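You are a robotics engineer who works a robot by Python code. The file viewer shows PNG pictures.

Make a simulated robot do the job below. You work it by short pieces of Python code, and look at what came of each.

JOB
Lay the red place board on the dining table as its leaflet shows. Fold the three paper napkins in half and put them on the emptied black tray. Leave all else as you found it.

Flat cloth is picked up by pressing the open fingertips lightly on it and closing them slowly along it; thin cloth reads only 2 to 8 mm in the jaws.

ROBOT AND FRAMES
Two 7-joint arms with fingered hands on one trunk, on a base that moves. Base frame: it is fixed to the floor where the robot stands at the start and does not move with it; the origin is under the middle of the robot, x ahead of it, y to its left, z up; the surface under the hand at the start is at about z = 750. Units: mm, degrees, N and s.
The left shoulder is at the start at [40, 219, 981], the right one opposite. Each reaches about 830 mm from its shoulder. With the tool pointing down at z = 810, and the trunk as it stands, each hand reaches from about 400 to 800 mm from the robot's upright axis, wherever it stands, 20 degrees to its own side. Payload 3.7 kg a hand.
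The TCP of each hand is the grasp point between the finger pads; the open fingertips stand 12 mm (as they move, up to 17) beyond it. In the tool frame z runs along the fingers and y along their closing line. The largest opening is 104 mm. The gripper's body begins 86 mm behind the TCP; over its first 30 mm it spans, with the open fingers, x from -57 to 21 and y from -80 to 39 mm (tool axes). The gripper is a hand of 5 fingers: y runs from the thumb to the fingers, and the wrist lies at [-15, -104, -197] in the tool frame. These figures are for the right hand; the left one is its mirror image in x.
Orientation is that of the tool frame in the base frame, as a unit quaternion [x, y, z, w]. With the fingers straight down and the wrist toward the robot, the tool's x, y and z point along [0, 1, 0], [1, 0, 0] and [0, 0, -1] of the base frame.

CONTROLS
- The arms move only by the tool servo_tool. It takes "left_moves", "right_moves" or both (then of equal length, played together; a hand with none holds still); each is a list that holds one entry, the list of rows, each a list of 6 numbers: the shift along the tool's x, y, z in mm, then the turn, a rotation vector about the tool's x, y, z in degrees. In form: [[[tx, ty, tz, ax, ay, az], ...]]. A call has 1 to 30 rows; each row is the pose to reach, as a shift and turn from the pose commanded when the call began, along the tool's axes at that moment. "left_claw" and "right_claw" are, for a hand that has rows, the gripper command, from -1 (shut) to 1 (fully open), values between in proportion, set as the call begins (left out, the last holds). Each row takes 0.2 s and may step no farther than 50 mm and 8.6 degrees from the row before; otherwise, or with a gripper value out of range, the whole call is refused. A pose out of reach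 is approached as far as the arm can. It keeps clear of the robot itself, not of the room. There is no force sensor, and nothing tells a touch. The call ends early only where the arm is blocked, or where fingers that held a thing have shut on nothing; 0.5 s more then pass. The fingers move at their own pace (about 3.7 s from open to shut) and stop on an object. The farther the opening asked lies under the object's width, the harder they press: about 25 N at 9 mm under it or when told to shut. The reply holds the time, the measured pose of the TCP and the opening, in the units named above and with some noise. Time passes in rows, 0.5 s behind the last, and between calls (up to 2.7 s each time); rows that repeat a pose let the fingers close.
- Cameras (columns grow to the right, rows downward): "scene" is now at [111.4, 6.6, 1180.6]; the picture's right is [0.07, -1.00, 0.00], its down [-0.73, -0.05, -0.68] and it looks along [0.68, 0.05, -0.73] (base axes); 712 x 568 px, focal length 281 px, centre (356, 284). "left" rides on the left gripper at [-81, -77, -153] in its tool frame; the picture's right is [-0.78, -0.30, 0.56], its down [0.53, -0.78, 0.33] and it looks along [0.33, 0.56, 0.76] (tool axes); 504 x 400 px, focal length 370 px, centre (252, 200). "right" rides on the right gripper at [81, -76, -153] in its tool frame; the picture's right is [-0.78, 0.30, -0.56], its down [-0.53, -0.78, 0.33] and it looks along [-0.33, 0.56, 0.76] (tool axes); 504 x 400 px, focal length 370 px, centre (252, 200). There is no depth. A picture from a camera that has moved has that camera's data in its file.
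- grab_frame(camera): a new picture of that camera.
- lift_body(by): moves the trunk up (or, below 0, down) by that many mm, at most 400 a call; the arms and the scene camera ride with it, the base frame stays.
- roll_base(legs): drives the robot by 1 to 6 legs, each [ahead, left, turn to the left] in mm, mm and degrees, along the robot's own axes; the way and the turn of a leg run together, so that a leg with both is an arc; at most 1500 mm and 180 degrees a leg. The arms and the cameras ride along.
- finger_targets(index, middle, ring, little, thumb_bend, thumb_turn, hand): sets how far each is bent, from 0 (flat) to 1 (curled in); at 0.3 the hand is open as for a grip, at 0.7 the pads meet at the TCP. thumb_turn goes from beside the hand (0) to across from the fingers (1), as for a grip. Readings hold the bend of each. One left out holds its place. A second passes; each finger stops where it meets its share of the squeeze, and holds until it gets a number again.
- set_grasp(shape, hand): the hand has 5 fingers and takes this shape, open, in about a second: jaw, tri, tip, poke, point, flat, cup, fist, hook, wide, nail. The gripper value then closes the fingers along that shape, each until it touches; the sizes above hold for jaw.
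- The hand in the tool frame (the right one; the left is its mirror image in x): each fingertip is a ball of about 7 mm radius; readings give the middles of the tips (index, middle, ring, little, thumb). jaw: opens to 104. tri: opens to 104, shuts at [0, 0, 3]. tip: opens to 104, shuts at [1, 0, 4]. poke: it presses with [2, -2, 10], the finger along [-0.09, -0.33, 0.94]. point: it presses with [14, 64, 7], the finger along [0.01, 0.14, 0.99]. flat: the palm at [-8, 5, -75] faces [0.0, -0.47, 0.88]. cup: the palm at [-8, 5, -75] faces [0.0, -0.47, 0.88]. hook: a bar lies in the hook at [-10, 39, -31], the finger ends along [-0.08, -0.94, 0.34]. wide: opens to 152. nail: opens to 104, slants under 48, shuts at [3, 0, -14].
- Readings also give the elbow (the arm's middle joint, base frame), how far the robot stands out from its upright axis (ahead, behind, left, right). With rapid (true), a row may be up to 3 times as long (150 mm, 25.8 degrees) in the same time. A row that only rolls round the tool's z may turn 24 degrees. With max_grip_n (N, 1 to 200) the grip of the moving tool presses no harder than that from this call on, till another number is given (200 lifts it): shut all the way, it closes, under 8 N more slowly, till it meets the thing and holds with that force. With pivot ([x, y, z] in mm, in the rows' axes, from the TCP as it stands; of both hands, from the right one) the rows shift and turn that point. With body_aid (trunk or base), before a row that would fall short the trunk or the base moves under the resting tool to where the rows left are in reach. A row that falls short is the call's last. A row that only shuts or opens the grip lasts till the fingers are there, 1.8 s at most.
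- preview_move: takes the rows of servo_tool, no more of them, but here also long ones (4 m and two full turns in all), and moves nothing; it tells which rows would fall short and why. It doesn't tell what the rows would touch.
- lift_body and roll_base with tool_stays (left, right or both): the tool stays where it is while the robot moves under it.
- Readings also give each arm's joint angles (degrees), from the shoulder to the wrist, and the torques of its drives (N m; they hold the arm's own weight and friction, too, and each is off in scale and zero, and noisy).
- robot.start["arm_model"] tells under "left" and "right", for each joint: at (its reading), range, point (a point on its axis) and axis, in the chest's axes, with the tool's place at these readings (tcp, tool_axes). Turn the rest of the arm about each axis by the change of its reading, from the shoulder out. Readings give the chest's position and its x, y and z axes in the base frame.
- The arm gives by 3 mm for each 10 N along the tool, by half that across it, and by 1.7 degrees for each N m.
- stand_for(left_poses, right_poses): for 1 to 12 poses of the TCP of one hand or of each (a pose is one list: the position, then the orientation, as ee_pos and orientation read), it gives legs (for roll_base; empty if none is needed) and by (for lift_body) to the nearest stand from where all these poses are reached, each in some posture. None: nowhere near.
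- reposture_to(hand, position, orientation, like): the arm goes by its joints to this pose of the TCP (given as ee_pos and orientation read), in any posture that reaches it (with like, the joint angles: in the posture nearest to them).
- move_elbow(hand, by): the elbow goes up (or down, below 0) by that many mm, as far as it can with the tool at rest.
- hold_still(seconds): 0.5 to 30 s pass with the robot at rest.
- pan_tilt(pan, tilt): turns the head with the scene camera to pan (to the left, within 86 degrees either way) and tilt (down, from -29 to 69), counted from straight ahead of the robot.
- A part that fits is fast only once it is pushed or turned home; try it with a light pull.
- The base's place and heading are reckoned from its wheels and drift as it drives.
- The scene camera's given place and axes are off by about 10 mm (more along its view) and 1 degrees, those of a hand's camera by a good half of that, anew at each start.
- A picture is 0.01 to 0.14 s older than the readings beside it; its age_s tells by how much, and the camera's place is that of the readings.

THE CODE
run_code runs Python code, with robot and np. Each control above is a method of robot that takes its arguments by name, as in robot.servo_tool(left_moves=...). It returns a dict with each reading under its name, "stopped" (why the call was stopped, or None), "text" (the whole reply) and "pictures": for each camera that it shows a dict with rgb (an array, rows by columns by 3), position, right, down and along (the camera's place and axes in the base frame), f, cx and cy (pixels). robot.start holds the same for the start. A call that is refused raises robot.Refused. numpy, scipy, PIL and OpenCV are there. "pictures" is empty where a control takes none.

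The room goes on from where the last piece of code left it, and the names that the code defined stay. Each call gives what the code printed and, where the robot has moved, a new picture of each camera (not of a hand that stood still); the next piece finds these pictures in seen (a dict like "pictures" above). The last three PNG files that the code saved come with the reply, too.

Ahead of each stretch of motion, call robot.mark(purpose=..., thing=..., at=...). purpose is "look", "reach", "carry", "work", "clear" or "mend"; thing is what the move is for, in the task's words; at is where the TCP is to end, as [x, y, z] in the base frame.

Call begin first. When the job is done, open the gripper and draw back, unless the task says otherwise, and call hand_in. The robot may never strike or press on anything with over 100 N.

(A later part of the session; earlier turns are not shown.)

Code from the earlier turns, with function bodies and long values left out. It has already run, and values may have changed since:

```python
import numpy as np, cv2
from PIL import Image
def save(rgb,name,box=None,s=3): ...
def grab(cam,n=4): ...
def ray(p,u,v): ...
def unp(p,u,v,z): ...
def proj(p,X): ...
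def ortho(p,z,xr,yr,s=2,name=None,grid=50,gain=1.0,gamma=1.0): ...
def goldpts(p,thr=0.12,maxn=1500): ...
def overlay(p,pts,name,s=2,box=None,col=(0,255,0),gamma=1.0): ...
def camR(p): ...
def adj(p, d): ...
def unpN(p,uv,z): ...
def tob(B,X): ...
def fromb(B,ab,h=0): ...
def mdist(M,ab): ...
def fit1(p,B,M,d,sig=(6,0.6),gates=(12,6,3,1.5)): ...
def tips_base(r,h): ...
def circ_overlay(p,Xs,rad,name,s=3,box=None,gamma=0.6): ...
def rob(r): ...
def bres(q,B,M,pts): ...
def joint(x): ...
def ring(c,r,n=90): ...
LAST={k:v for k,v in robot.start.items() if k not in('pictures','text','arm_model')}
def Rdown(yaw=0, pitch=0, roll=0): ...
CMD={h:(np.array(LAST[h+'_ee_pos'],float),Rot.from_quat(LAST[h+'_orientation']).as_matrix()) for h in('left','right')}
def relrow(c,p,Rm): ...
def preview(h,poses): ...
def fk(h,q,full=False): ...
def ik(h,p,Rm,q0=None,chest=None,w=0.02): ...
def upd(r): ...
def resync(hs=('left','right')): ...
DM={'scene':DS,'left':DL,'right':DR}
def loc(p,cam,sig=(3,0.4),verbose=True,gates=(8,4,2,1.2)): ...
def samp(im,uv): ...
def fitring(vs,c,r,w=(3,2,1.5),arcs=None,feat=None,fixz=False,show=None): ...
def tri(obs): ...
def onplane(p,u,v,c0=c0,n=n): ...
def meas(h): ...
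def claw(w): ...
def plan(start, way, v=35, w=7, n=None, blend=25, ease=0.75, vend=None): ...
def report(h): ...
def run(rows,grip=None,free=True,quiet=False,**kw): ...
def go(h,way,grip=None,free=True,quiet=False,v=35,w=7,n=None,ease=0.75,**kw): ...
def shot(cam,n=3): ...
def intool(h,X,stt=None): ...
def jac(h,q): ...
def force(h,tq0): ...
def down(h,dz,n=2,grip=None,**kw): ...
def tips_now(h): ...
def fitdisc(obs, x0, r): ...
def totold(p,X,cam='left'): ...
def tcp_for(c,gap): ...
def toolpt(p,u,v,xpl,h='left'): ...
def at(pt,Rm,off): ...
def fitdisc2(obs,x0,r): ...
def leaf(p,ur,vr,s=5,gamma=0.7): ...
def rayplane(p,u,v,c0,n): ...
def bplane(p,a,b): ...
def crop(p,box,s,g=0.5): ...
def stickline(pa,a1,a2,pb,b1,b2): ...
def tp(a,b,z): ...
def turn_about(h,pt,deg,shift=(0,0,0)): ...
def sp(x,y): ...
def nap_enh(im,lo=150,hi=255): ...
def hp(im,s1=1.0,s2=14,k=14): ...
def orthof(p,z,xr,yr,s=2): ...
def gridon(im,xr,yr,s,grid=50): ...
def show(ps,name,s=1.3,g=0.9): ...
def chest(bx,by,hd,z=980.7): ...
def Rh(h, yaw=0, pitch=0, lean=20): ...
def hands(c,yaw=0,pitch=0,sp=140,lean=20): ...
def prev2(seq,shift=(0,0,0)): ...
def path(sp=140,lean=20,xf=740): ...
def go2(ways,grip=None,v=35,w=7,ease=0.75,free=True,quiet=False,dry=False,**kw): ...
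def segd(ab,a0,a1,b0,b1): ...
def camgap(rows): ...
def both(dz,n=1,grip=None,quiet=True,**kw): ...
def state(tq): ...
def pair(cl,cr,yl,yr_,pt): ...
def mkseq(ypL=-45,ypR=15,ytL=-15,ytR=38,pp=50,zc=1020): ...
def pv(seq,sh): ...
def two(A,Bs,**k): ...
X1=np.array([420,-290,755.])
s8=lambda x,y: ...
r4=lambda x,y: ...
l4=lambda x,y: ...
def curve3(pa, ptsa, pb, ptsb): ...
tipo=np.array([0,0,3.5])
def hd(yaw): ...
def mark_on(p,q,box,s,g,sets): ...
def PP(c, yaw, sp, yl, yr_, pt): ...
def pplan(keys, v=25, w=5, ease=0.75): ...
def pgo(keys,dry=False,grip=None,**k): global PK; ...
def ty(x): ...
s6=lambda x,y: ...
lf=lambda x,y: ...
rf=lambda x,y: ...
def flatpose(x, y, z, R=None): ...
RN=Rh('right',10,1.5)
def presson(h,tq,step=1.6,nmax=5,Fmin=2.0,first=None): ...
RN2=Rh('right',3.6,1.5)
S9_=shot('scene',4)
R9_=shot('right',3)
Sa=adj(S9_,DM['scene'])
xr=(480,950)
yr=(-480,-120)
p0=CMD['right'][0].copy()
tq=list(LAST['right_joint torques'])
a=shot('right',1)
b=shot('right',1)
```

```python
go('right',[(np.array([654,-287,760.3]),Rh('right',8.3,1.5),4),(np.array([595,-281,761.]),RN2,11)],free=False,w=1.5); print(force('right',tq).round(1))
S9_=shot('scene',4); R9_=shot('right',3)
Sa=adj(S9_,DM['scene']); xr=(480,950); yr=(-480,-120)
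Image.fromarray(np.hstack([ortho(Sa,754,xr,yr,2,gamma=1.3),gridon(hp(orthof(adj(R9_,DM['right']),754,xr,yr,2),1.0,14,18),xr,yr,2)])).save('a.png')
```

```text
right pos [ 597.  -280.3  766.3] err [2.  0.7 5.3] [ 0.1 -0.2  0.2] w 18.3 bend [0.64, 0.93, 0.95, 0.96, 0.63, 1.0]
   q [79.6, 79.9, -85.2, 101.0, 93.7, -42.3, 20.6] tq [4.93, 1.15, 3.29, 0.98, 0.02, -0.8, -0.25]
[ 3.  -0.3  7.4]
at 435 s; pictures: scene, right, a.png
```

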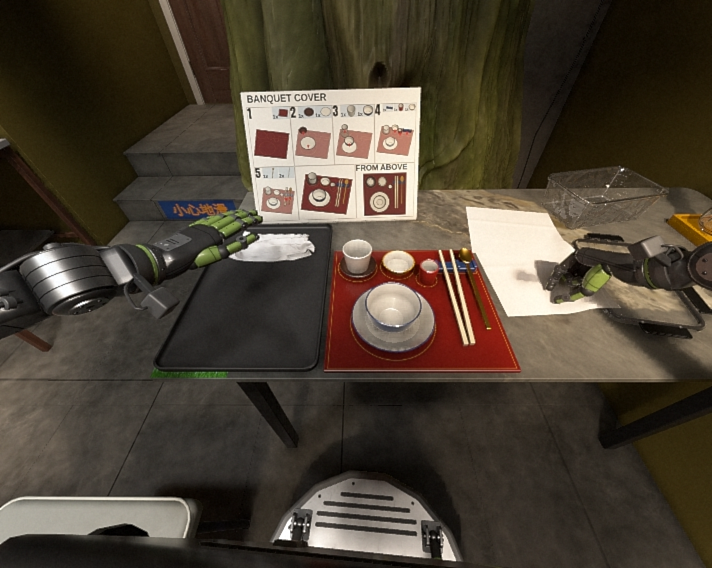

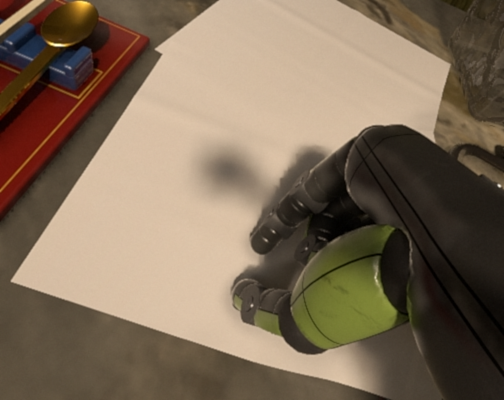

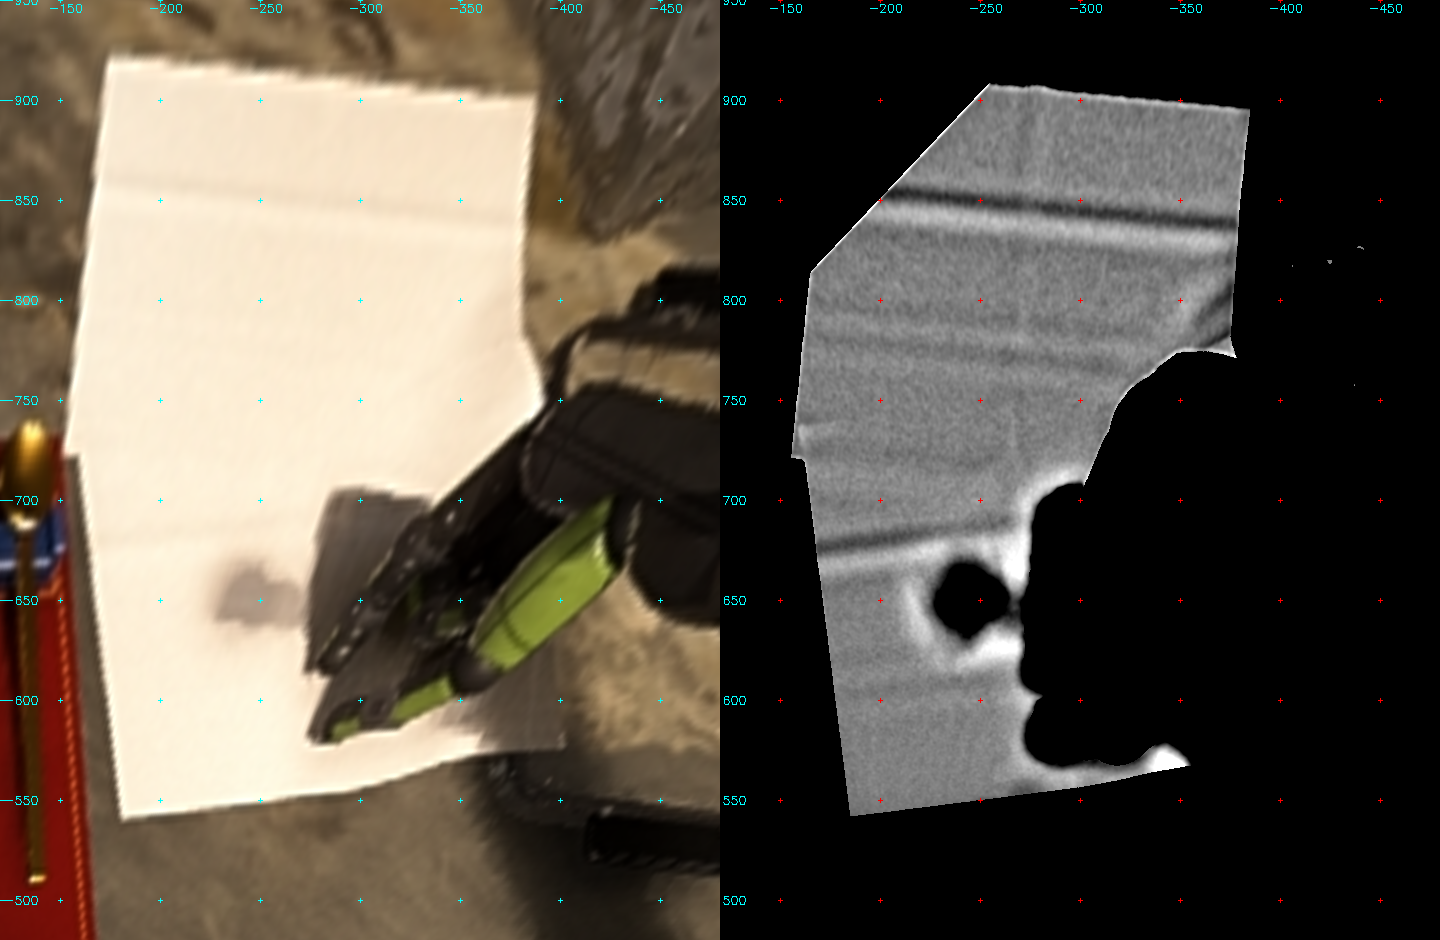

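```python
RN3=Rh('right',0.5,1.5)
go('right',[(np.array([535,-281,761.5]),RN3,12)],free=False,w=1.5); print(force('right',tq).round(1))
S9_=shot('scene',4); R9_=shot('right',3)
Sa=adj(S9_,DM['scene']); xr=(380,850); yr=(-480,-120)
Image.fromarray(np.hstack([ortho(Sa,754,xr,yr,2,gamma=1.3),gridon(hp(orthof(adj(R9_,DM['right']),754,xr,yr,2),1.0,14,18),xr,yr,2)])).save('a.png')
```

```text
right pos [ 536.6 -280.1  767. ] err [1.6 0.9 5.5] [ 0.4 -0.6  0. ] w 14.0 bend [0.64, 0.93, 0.95, 0.96, 0.65, 1.0]
   q [77.3, 91.1, -85.2, 115.0, 87.3, -39.3, 29.8] tq [2.73, 1.72, 3.0, 0.44, -0.07, -0.77, -0.27]
[1.2 0.  9.5]
at 436 s; pictures: scene, right, a.png
```

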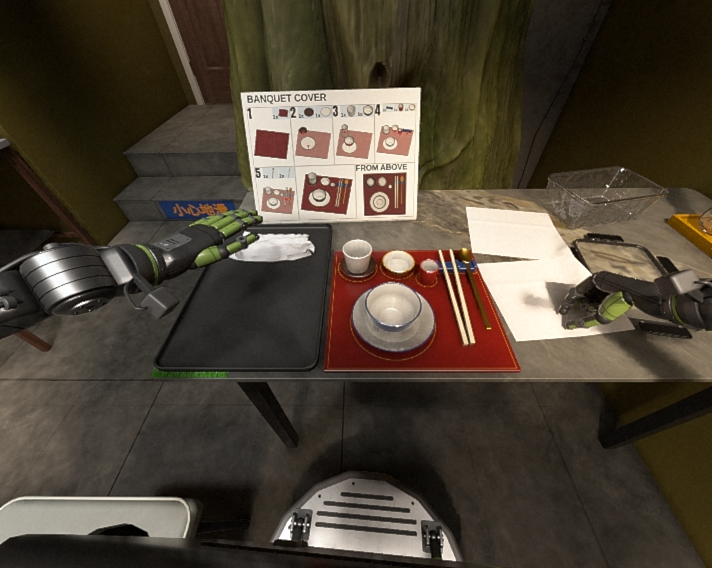

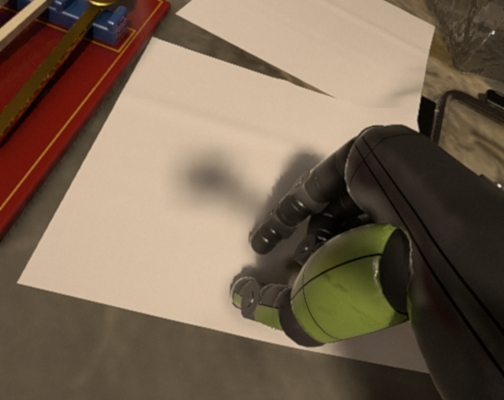

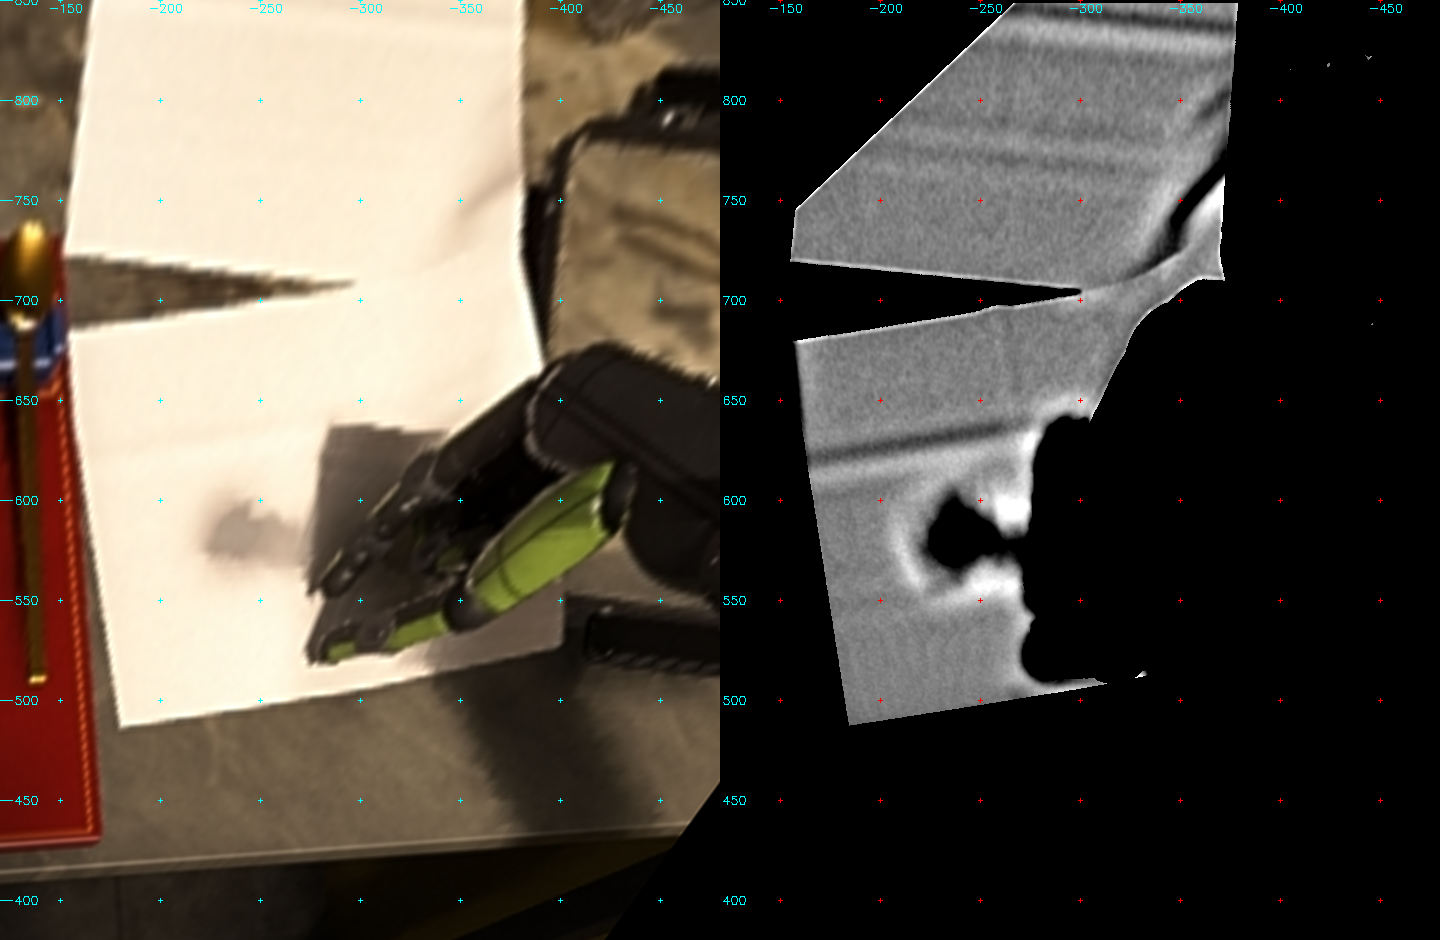

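```python
robot.mark(purpose='work',thing='paper napkin (slide to the table edge)',at=[468,-300,765])
p0=CMD['right'][0].copy(); RN4=Rh('right',7,0.7)
go('right',[(p0+[0,0,17],RN3,9)],free=False,quiet=True,ease=0.4)
go('right',[(np.array([590,-294,780.]),RN4,12),(np.array([590,-294,772.]),RN4,7)],grip=claw(48),free=False,quiet=True,ease=0.5)
print(LAST['right_width'],tips_base(LAST,'right')[[0,4]].round(1)); tq=list(LAST['right_joint torques'])
go('right',[(np.array([590,-294,762.]),RN4,5)],free=False,ease=0.4); print(force('right',tq).round(1))
RN5=Rh('right',1.5,0.7)
go('right',[(np.array([515,-297,762.3]),RN5,12)],free=False,w=1.2); print(force('right',tq).round(1))
S9_=shot('scene',4); R9_=shot('right',3)
Sa=adj(S9_,DM['scene']); xr=(380,750); yr=(-480,-120)
Image.fromarray(np.hstack([ortho(Sa,754,xr,yr,2,gamma=1.3),gridon(hp(orthof(adj(R9_,DM['right']),754,xr,yr,2),1.0,14,18),xr,yr,2)])).save('a.png')
```

```text
47.2 [[ 620.1 -288.6  769. ]
 [ 557.4 -297.2  768.8]]
right pos [ 590.1 -294.4  766. ] err [ 0.1 -0.4  4. ] [ 0.1 -0.1 -0.2] w 47.6 bend [0.51, 0.93, 0.95, 0.96, 0.51, 1.0]
   q [80.2, 80.6, -85.9, 98.0, 100.8, -44.1, 11.1] tq [5.63, -0.33, 4.43, 0.32, -0.1, 0.41, -0.09]
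[-1.5 -1.7  6.5]
right pos [ 516.2 -296.9  765.7] err [1.2 0.1 3.4] [ 0.3 -0.3  0.1] w 49.1 bend [0.51, 0.93, 0.95, 0.96, 0.5, 1.0]
   q [77.4, 94.9, -86.0, 115.1, 93.1, -39.7, 22.4] tq [2.63, 2.4, 3.94, 0.56, -0.15, -0.29, -0.26]
[2.  0.4 6.6]
at 442 s; pictures: scene, right, a.png
```

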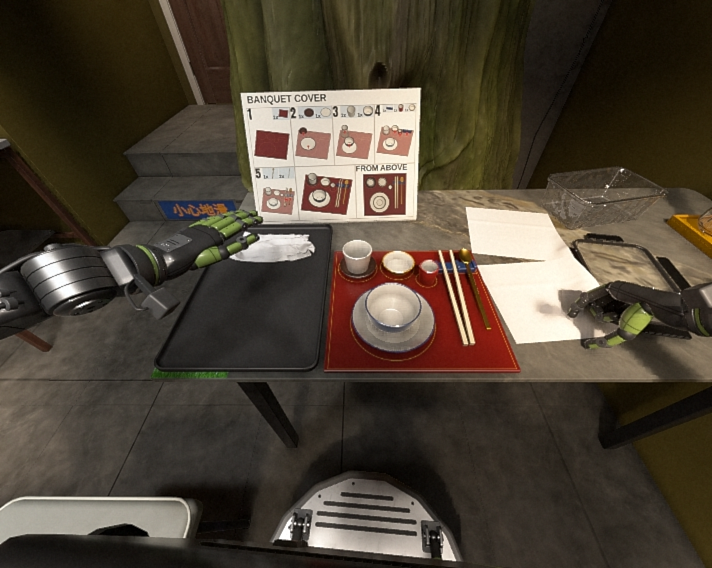

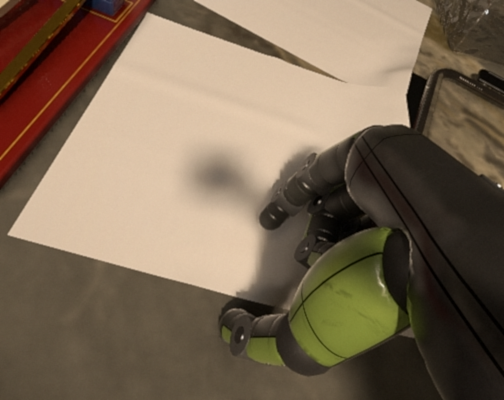

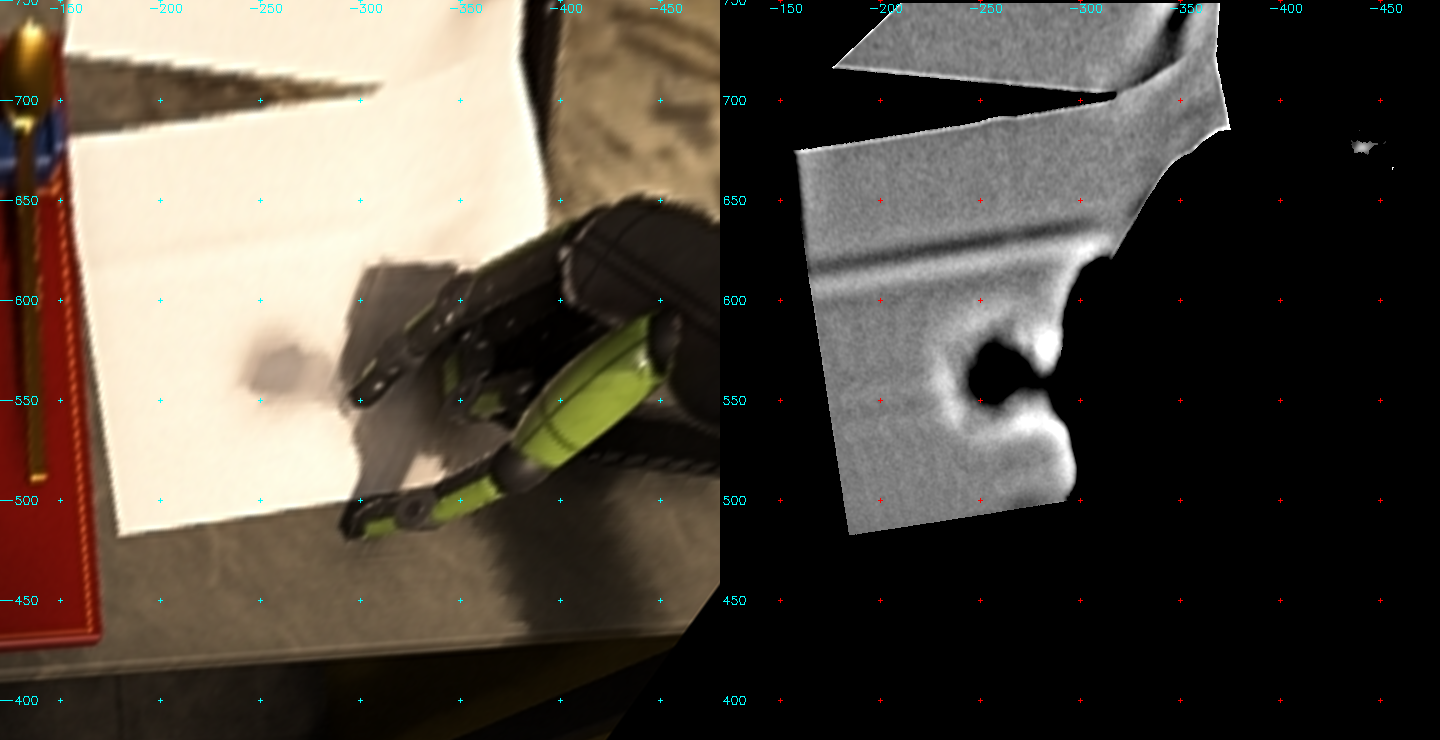

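```python
robot.mark(purpose='mend',thing='paper napkin (second, tips slipped)',at=[500,-295,765])
oi=np.array(LAST['right_fingertips'][0]); p0,R0_=CMD['right']; pi_=p0+R0_@oi; print(pi_,oi)
RI=Rh('right',1.5,-6)
def ipose(x,y,z,R=None): R=RI if R is None else R; return at([x,y,z],R,oi)
zi=758.5
go('right',[(ipose(pi_[0]+1,pi_[1],zi),RI,3)],free=False,ease=0.4,w=3); print(force('right',tq).round(1),tips_base(LAST,'right')[[0,4]].round(1))
a=shot('right',1)
go('right',[(ipose(pi_[0]-19,pi_[1],zi),RI,6)],free=False,ease=0.6); print(force('right',tq).round(1),tips_base(LAST,'right')[[0,4]].round(1))
b=shot('right',1); show([a,b],'a.png',1.6,0.8)
```

```text
[ 546.08510082 -294.50988003  759.24618111] [ 0.4 31.1  3.8]
right pos [ 516.2 -297.4  766.1] err [-0.4 -0.4  0.9] [ 0.1 -0.2 -0.1] w 40.6 bend [0.59, 0.94, 0.96, 0.97, 0.54, 1.0]
   q [78.4, 91.2, -83.7, 111.6, 95.2, -49.3, 23.7] tq [5.48, 1.34, 5.6, 0.04, -0.15, 0.44, -0.11]
[0.  0.3 3.7] [[ 537.3 -295.3  760.6]
 [ 491.3 -297.3  767. ]]
right pos [ 498.1 -296.5  768.8] err [1.5 0.5 3.6] [ 0.1 -1.  -0.1] w 50.3 bend [0.5, 0.93, 0.95, 0.96, 0.51, 1.0]
   q [77.8, 94.9, -83.6, 115.4, 95.0, -48.1, 23.9] tq [2.68, 1.42, 3.94, 0.0, 0.02, -0.39, -0.11]
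[ 2.7 -0.2  6.8] [[ 529.9 -294.4  762.5]
 [ 465.6 -296.3  768.8]]
at 445 s; pictures: scene, right, a.png
```

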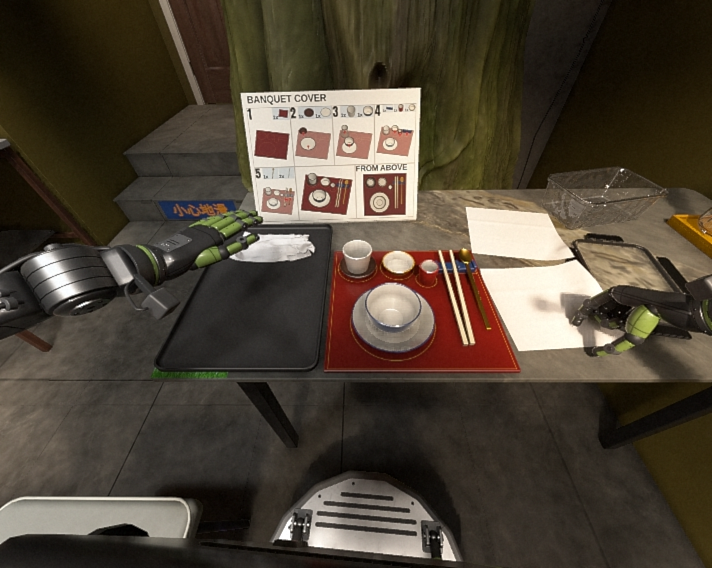

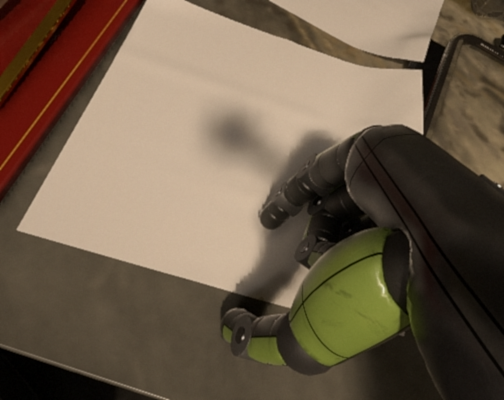

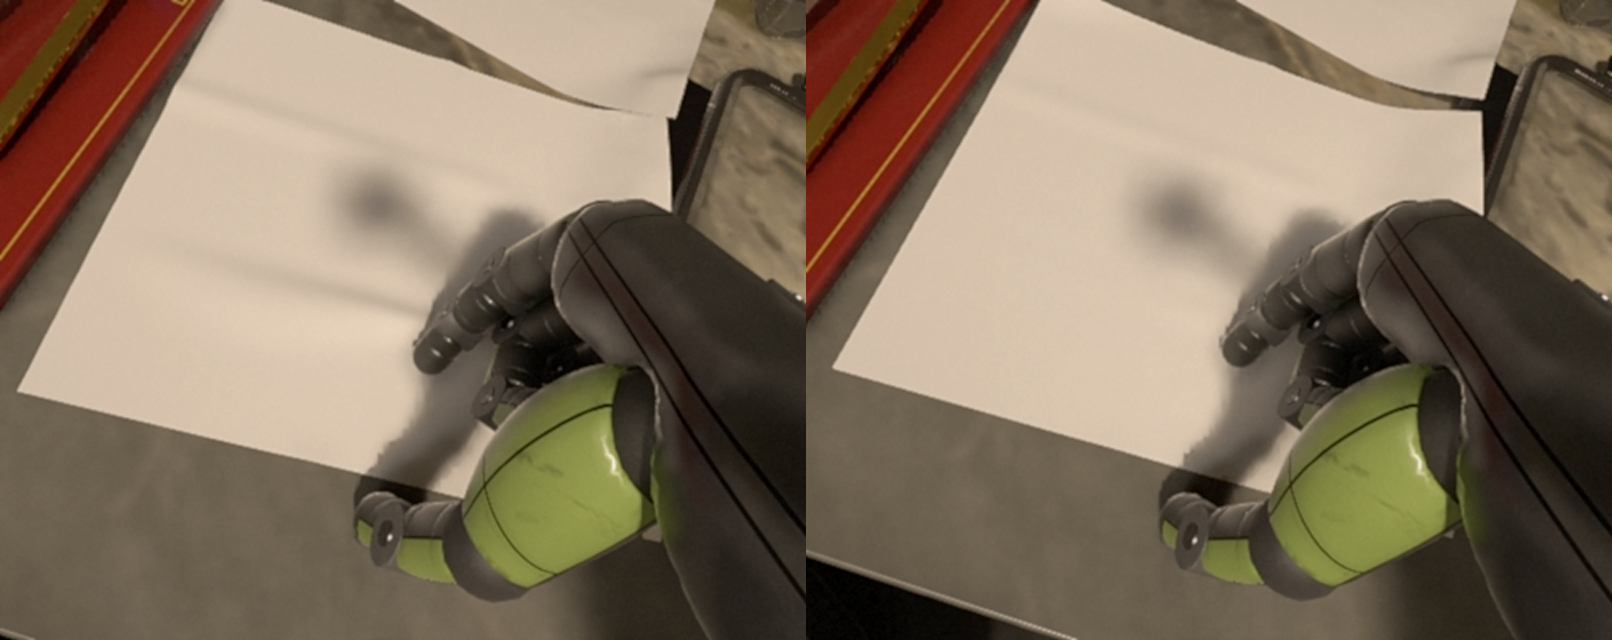

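```python
def meas_nap():
    global S9_,R9_
    S9_=shot('scene',4); R9_=shot('right',3)
    Sa=adj(S9_,DM['scene']); xr=(360,700); yr=(-460,-140)
    Image.fromarray(np.hstack([ortho(Sa,753,xr,yr,2.2,gamma=1.3),ortho(adj(R9_,DM['right']),753,xr,yr,2.2,gamma=1.0)])).save('a.png')
robot.mark(purpose='work',thing='paper napkin (slide to the table edge)',at=[412,-295,768])
go('right',[(ipose(482,-296,759.2),RI,9)],free=False,ease=0.6); print(force('right',tq).round(1),tips_base(LAST,'right')[[0,4]].round(1))
meas_nap()
```

```text
right pos [ 452.6 -299.2  768.7] err [ 1.1 -0.7  2.8] [-0.  -0.5 -0.1] w 47.6 bend [0.51, 0.93, 0.95, 0.96, 0.51, 1.0]
   q [81.1, 103.2, -87.4, 122.4, 96.2, -48.0, 22.0] tq [2.28, 0.88, 4.4, 0.43, 0.2, -0.17, -0.1]
[ 2.1 -1.6  6.7] [[ 482.4 -297.1  762.3]
 [ 420.1 -299.1  769. ]]
at 447 s; pictures: scene, right, a.png
```

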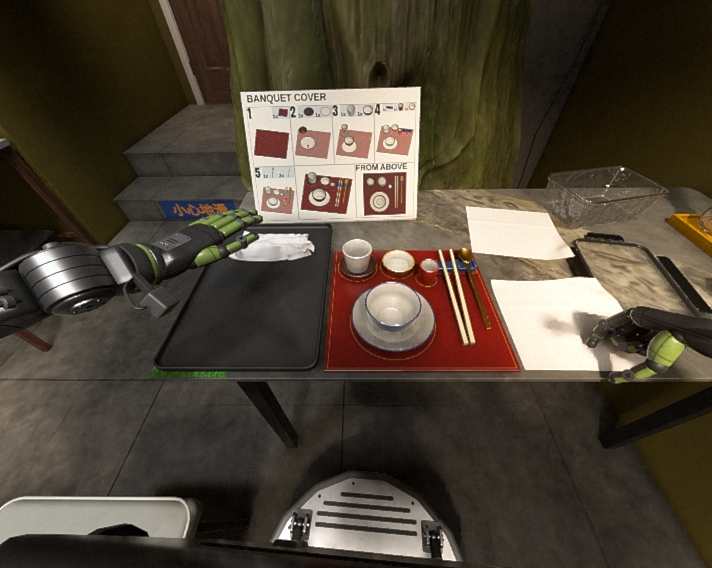

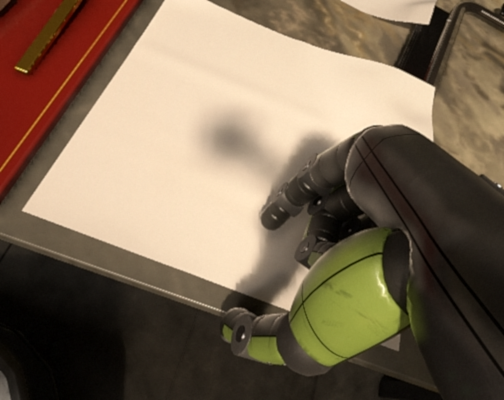

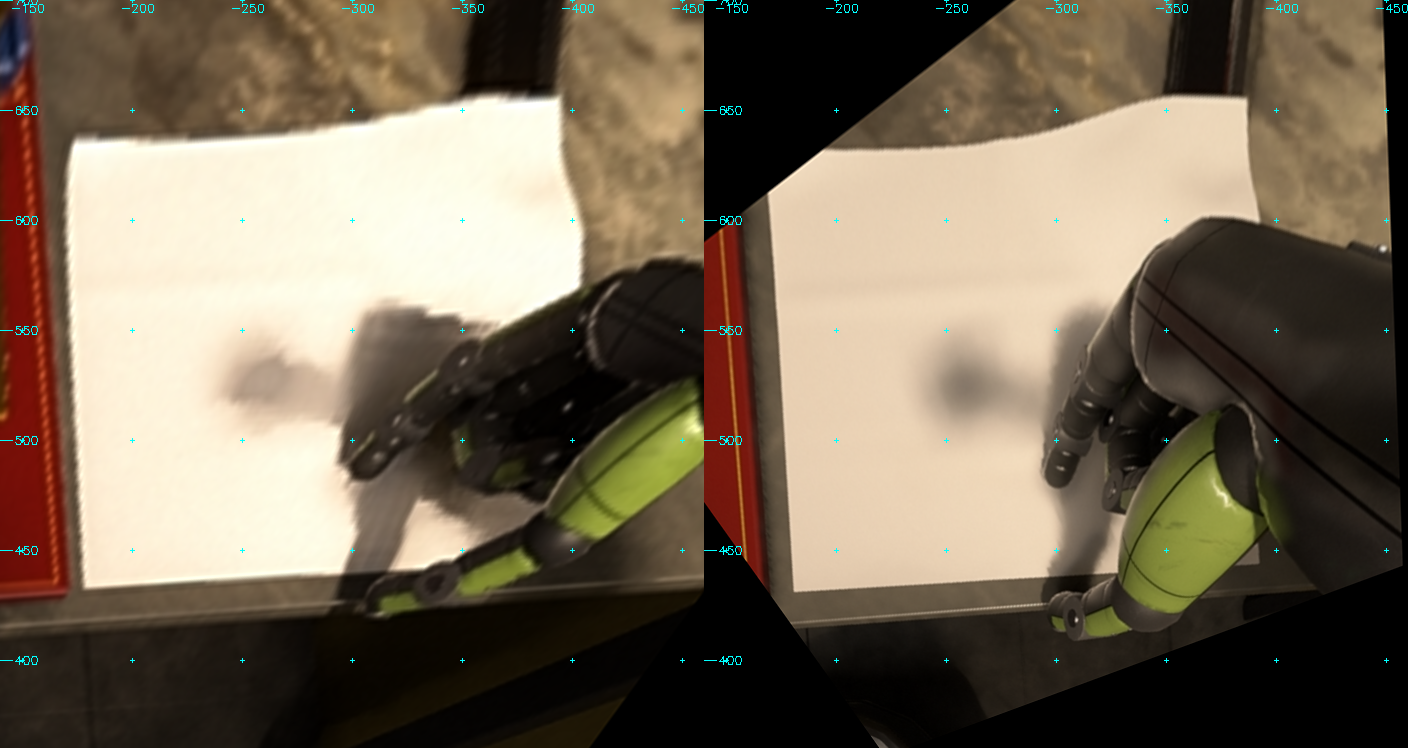

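```python
go('right',[(ipose(438,-302,759.5),RI,9)],free=False,ease=0.6); print(force('right',tq).round(1),tips_base(LAST,'right')[[0,4]].round(1))
meas_nap()
```

```text
right pos [ 407.7 -304.5  767.8] err [ 0.2 -0.   1.6] [ 0.  -0.4 -0. ] w 48.0 bend [0.52, 0.93, 0.95, 0.96, 0.51, 1.0]
   q [80.2, 112.2, -88.3, 127.8, 99.2, -46.9, 16.8] tq [0.75, 1.36, 4.58, -0.39, -0.06, -0.11, -0.13]
[ 1.5 -0.5  7.2] [[ 436.6 -301.9  761.5]
 [ 375.2 -304.4  768.1]]
at 449 s; pictures: scene, right, a.png
```

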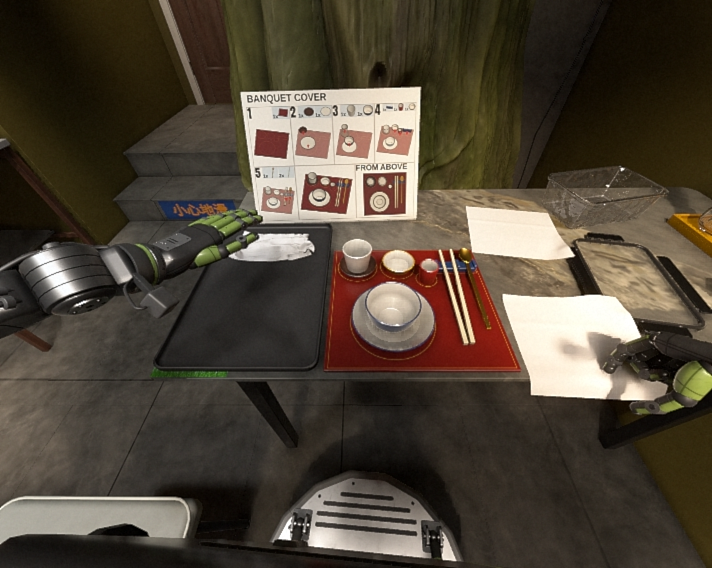

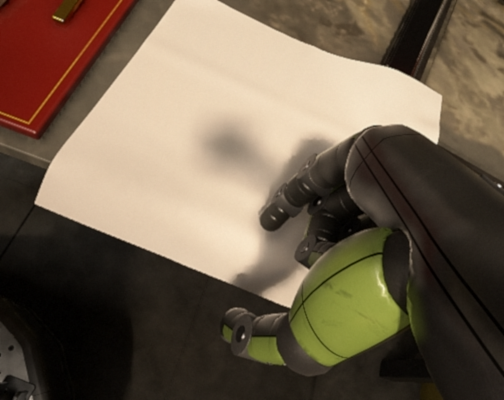

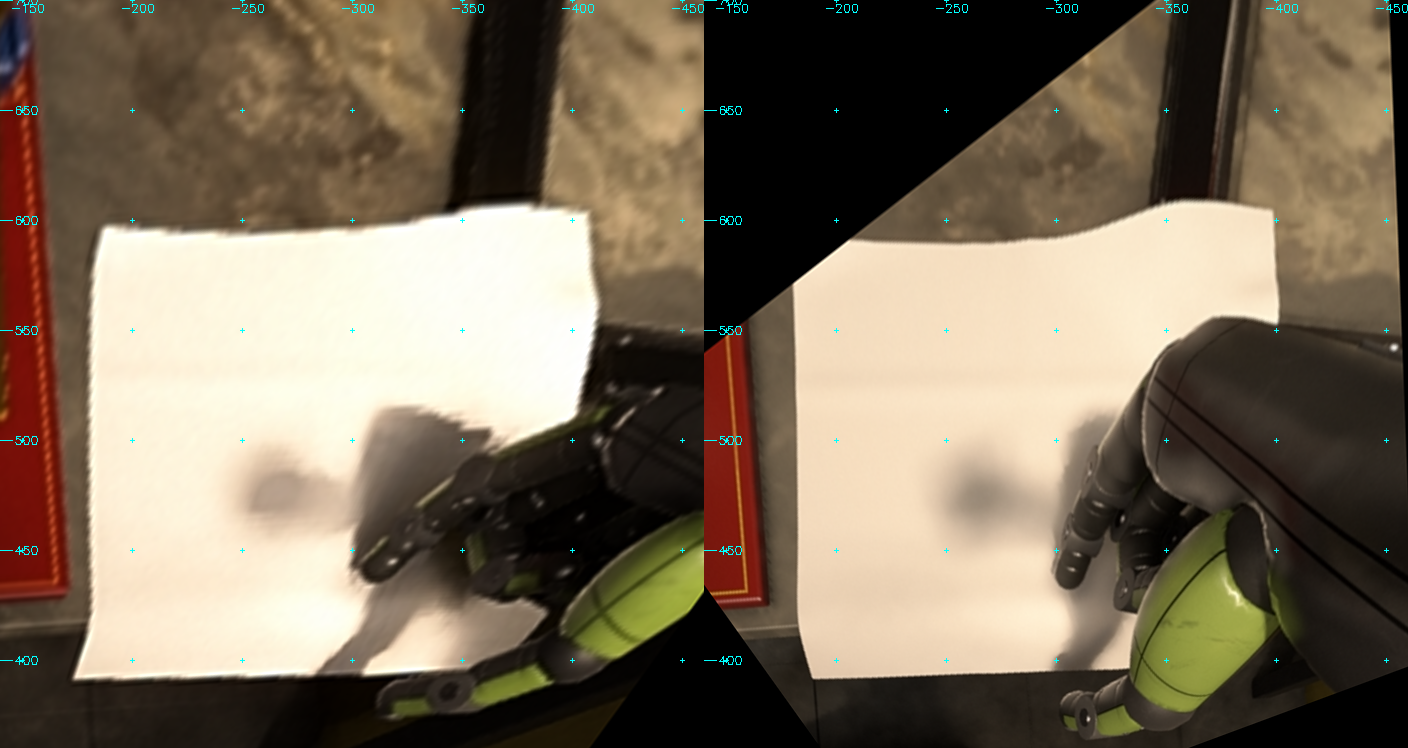

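```python
go('right',[(ipose(444.5,-304,759.8),RI,4)],free=False,ease=0.3,quiet=True)
robot.mark(purpose='reach',thing='paper napkin (second, near corners)',at=[418,-375,755])
r=robot.set_grasp(shape='tip',hand='left'); upd(r)
p0=CMD['right'][0].copy()
ways={'right':[(p0+[0,0,22],RI,8),(np.array([440,-285,815.]),Rdown(8,10,12),14)],
      'left':[(np.array([530,260,875.]),Rdown(-28,26,0)),(np.array([500,20,880.]),Rdown(-34,30,0))]}
rows=go2(ways,dry=True,v=35); print(camgap(rows))
```

```text
11 ['every row is in reach']
286.56692091424566
at 452 s; pictures: scene, right
```

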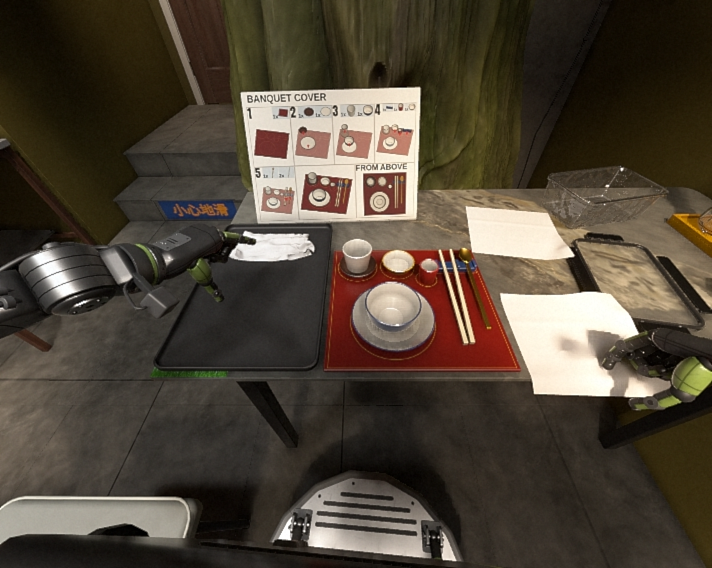

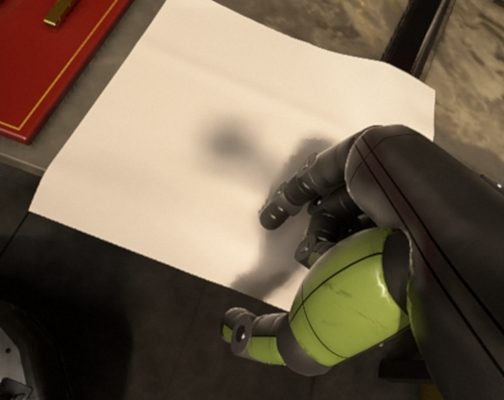

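```python
run(rows,{'left':claw(48)})
b=LAST['robot x, y, heading']
r=robot.roll_base(legs=[[10-b[0],-60-b[1],-b[2]]]); upd(r); resync(); print(r['stopped'],r['robot x, y, heading'])
L9_=shot('left',2); R9_=shot('right',3); S9_=shot('scene',5)
Sw=loc(S9_,'scene',sig=(4,0.4),gates=(10,5,2,1.2)); Rw=loc(R9_,'right',sig=(4,0.4),gates=(10,5,2,1.2)); Lw=loc(L9_,'left',sig=(4,0.4),gates=(10,5,2,1.2))
for p,c in [(S9_,'scene'),(R9_,'right'),(L9_,'left')]:
    if 'd' in p: print('told-world',c,(totold(p,X1,c)-X1).round(1))
Image.fromarray(crop(S9_,(430,280,590,360),8,1.0)).save('a.png')
Image.fromarray(np.hstack([crop(L9_,(184,0,504,300),2.6,0.9),crop(R9_,(0,0,320,300),2.6,1.0)])).save('b.png')
```

```text
right pos [ 440.4 -285.2  814. ] err [ 0.4 -0.2 -1. ] [0.3 0.1 0.1] w 47.6 bend [0.51, 0.93, 0.95, 0.96, 0.51, 1.0]
   q [85.1, 113.0, -85.8, 134.2, 91.3, -40.2, 16.1] tq [0.86, -0.27, 5.39, -0.41, -0.11, 0.98, 0.0]
left pos [499.6  19.  880.1] err [-0.4 -1.   0.1] [ 0.3 -0.1  0.1] w 48.8 bend [0.51, 0.93, 0.95, 0.96, 0.51, 1.0]
   q [92.8, 27.5, -88.0, 137.2, 27.8, -77.3, 83.9] tq [13.73, 0.72, 5.7, -0.84, -1.14, 0.16, 0.19]
None [11.5, -60.5, 0.2]
scene 52 0.37 [ 0.85 -0.24 -0.05  0.05  0.08  0.07]
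no board
left 292 0.16 [-0.16 -4.14  3.28  0.26  0.1  -0.02]
told-world scene [-0.1  1.4 -0.5]
told-world left [-3.2  4.7 -2.4]
at 459 s; pictures: scene, right, left, a.png, b.png
```

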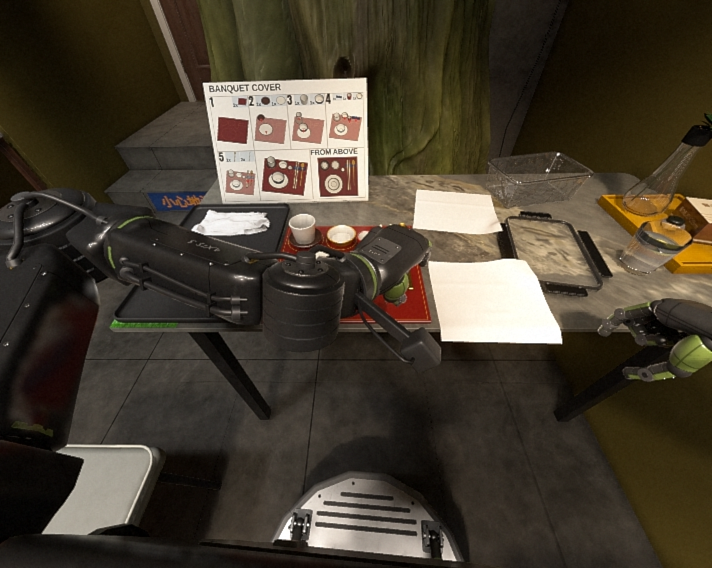

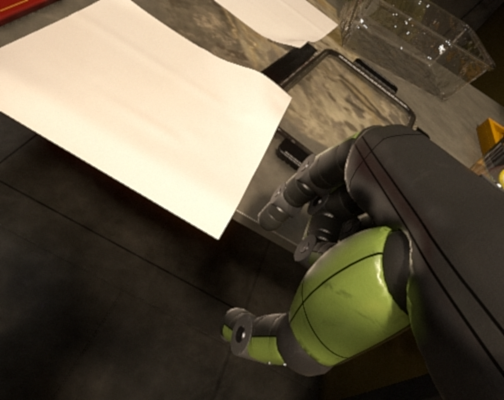

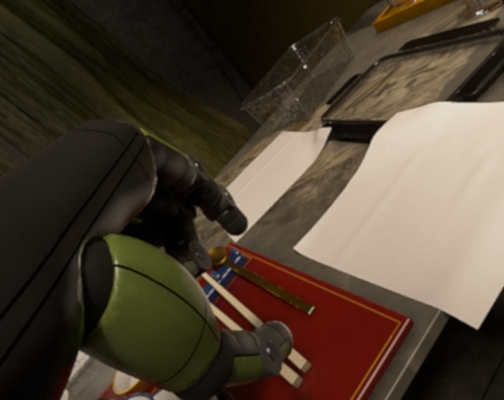

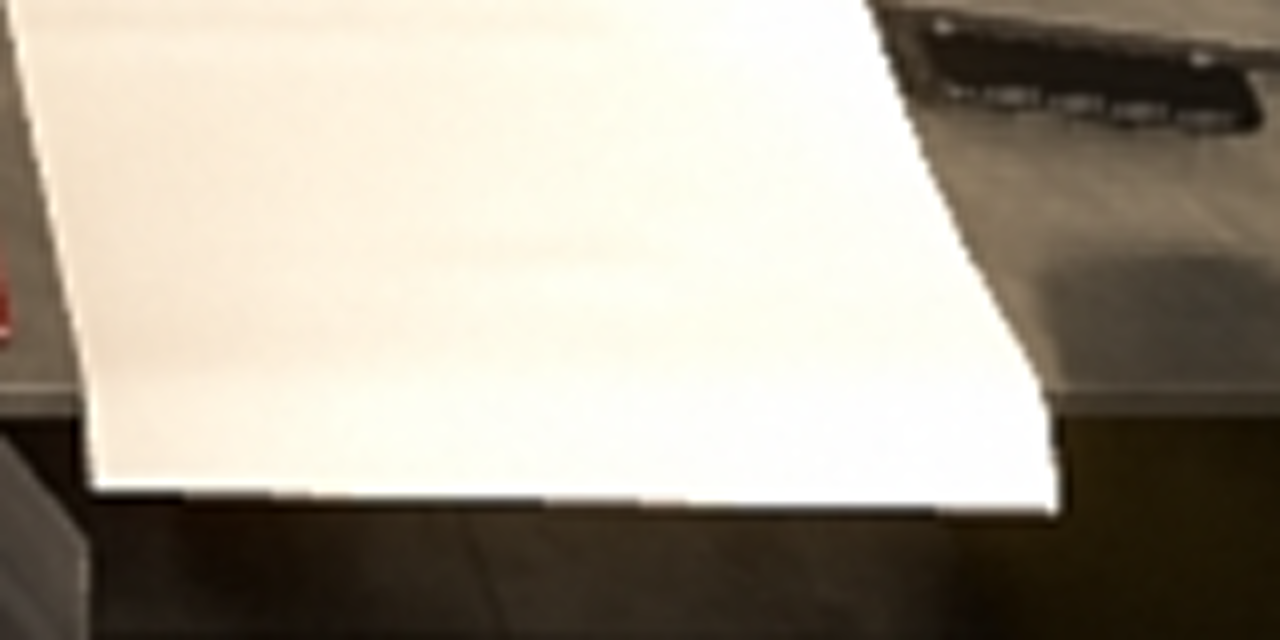

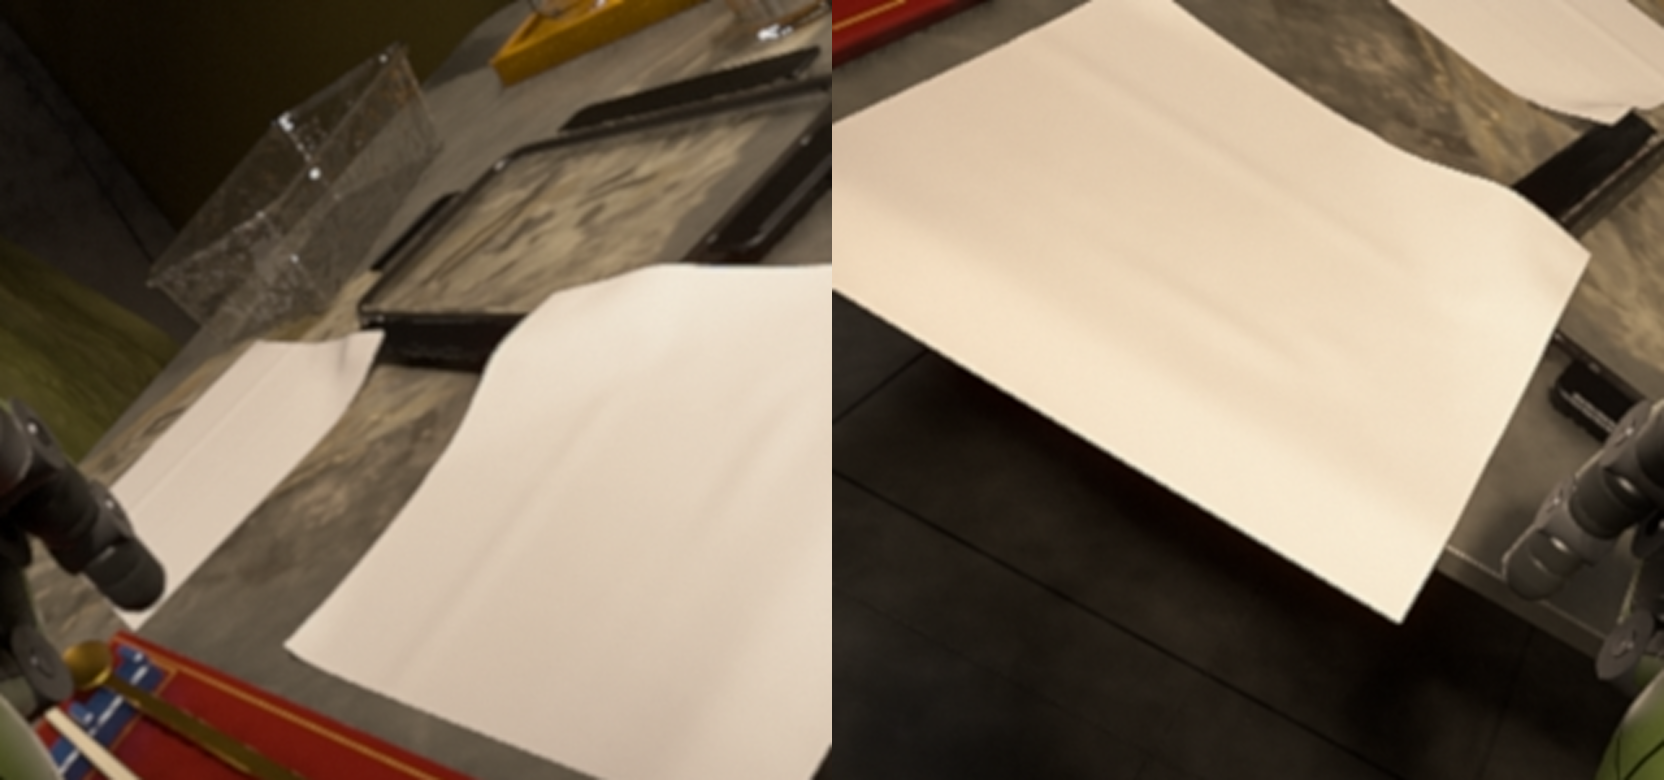

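```python
Sa=adj(S9_,DM['scene']); Ra=adj(R9_,DM['right'])
print('nl',tri([(Sw,*s8(92,488)),(Lw,475,329)]), unp(Sw,*s8(92,488),742))
print('nr',tri([(Sa,*s8(1058,515)),(Ra,(1401-832)/2.6,624/2.6)]))
print('table',unp(Sa,*s8(50,387),752),unp(Sa,*s8(1150,390),752),unp(Ra,(1450-832)/2.6,548/2.6,752))
PL=Rdown(-35,55,0); PR=Rdown(22,55,0)
def pp2(pl,pr,yl,yr_,pt): 
    Rl=Rdown(yl,pt,0); Rr=Rdown(yr_,pt,0); return {'left':(at(pl,Rl,tipo),Rl),'right':(at(pr,Rr,tipo),Rr)}
seq=[pp2((375,-170,800),(360,-400,790),-35,15,40),pp2((378,-188,745),(382,-385,740),-35,22,55),pp2((410,-205,750),(420,-372,750),-35,22,55),pp2((412,-205,790),(422,-372,790),-35,22,48),pp2((440,-205,860),(450,-372,860),-35,21,36),pp2((480,-180,1015),(490,-347,1015),-34,21,28),PP((520,175,1015),3.6,167,-25,29,28)]
print(pv(seq,(0,0,0)))
```

```text
nl (array([ 392.87184177, -183.63592121,  751.9872287 ]), [array([ 0.1, -0.3]), array([0.7, 0.8])]) [ 398.63390353 -186.2086149   742.        ]
nr (array([ 409.38695544, -399.94838487,  738.09344655]), [array([-0.,  0.]), array([ 0., -0.])])
table [ 417.84491664 -175.59175098  752.        ] [ 435.2005407  -423.23476636  752.        ] [ 432.20063395 -399.84950811  752.        ]
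['right hand would fall short: row 7 (row 7: joint 2 at its end (1 is at the shoulder); short by 365.0 mm and 6.0 degrees; another posture of the arm reaches the last pose; with body_aid the robot looks for a place from which the ro']
at 459 s; pictures: scene
```

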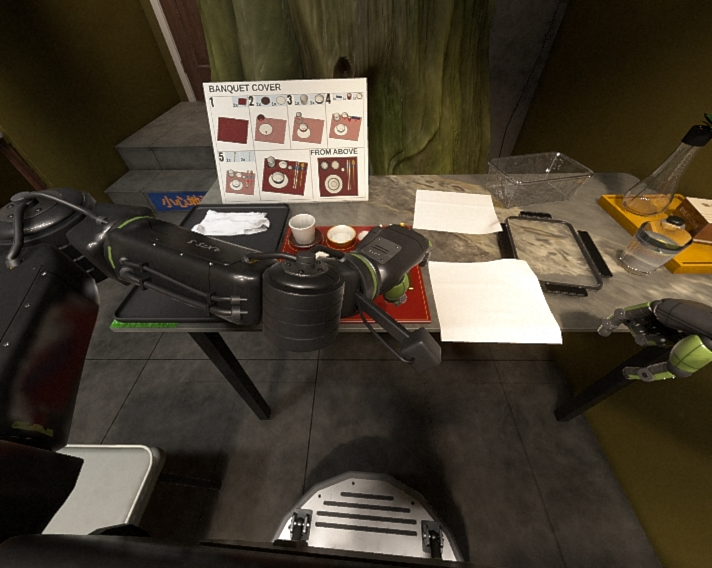

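```python
def mk(yl,yr_,pt):
    return [pp2((375,-170,800),(360,-400,790),yl,yr_*0.7,40),pp2((378,-188,745),(382,-380,740),yl,yr_,pt),pp2((410,-205,750),(422,-375,750),yl,yr_,pt),pp2((412,-205,790),(424,-375,790),yl,yr_,pt-8),pp2((440,-205,860),(452,-375,860),yl,yr_,34),pp2((480,-180,1015),(492,-350,1015),-34,18,28),PP((505,-60,1018),3,170,-30,25,28),PP((520,175,1015),3.6,170,-25,29,28)]
for yl,yr_,pt in [(-35,10,55),(-35,0,55),(-35,-10,55),(-35,10,50),(-35,22,48),(-35,35,55)]:
    print(yl,yr_,pt,[x[:110] for x in pv(mk(yl,yr_,pt),(0,0,0))],[x[:110] for x in pv(mk(yl,yr_,pt),(-40,0,0))])
```

```text
-35 10 55 ['right hand would fall short: row 1 (row 1: joint 4 at its end (1 is at the shoulder); short by 12.0 mm and 13.'] ['every row is in reach']
-35 0 55 ['right hand would fall short: row 1, 2, 3, 4, 5 (row 1: joint 4 at its end (1 is at the shoulder); short by 16.'] ['right hand would fall short: row 1 (row 1: joint 4 at its end (1 is at the shoulder); short by 19.0 mm and 14.']
-35 -10 55 ['right hand would fall short: row 1, 2, 3, 4, 5, 6 (row 1: joint 4 at its end (1 is at the shoulder); short by '] ['right hand would fall short: row 1, 2, 3, 4 (row 1: joint 4 at its end (1 is at the shoulder); short by 28.0 m']
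-35 10 50 ['right hand would fall short: row 1, 2 (row 1: joint 4 at its end (1 is at the shoulder); short by 12.0 mm and '] ['every row is in reach']
-35 22 48 ['right hand would fall short: row 8 (row 8: joint 2 at its end (1 is at the shoulder); short by 145.0 mm and 2.'] ['right hand would fall short: row 8 (row 8: joint 2 at its end (1 is at the shoulder); short by 156.0 mm and 2.']
-35 35 55 ['right hand would fall short: row 2, 3, 5, 6 (row 2: joint 2, 3 at its end (1 is at the shoulder); short by 4.0'] ['right hand would fall short: row 7, 8 (row 7: joint 2, 7 at its end (1 is at the shoulder); short by 144.0 mm ']
at 459 s; pictures: scene
```

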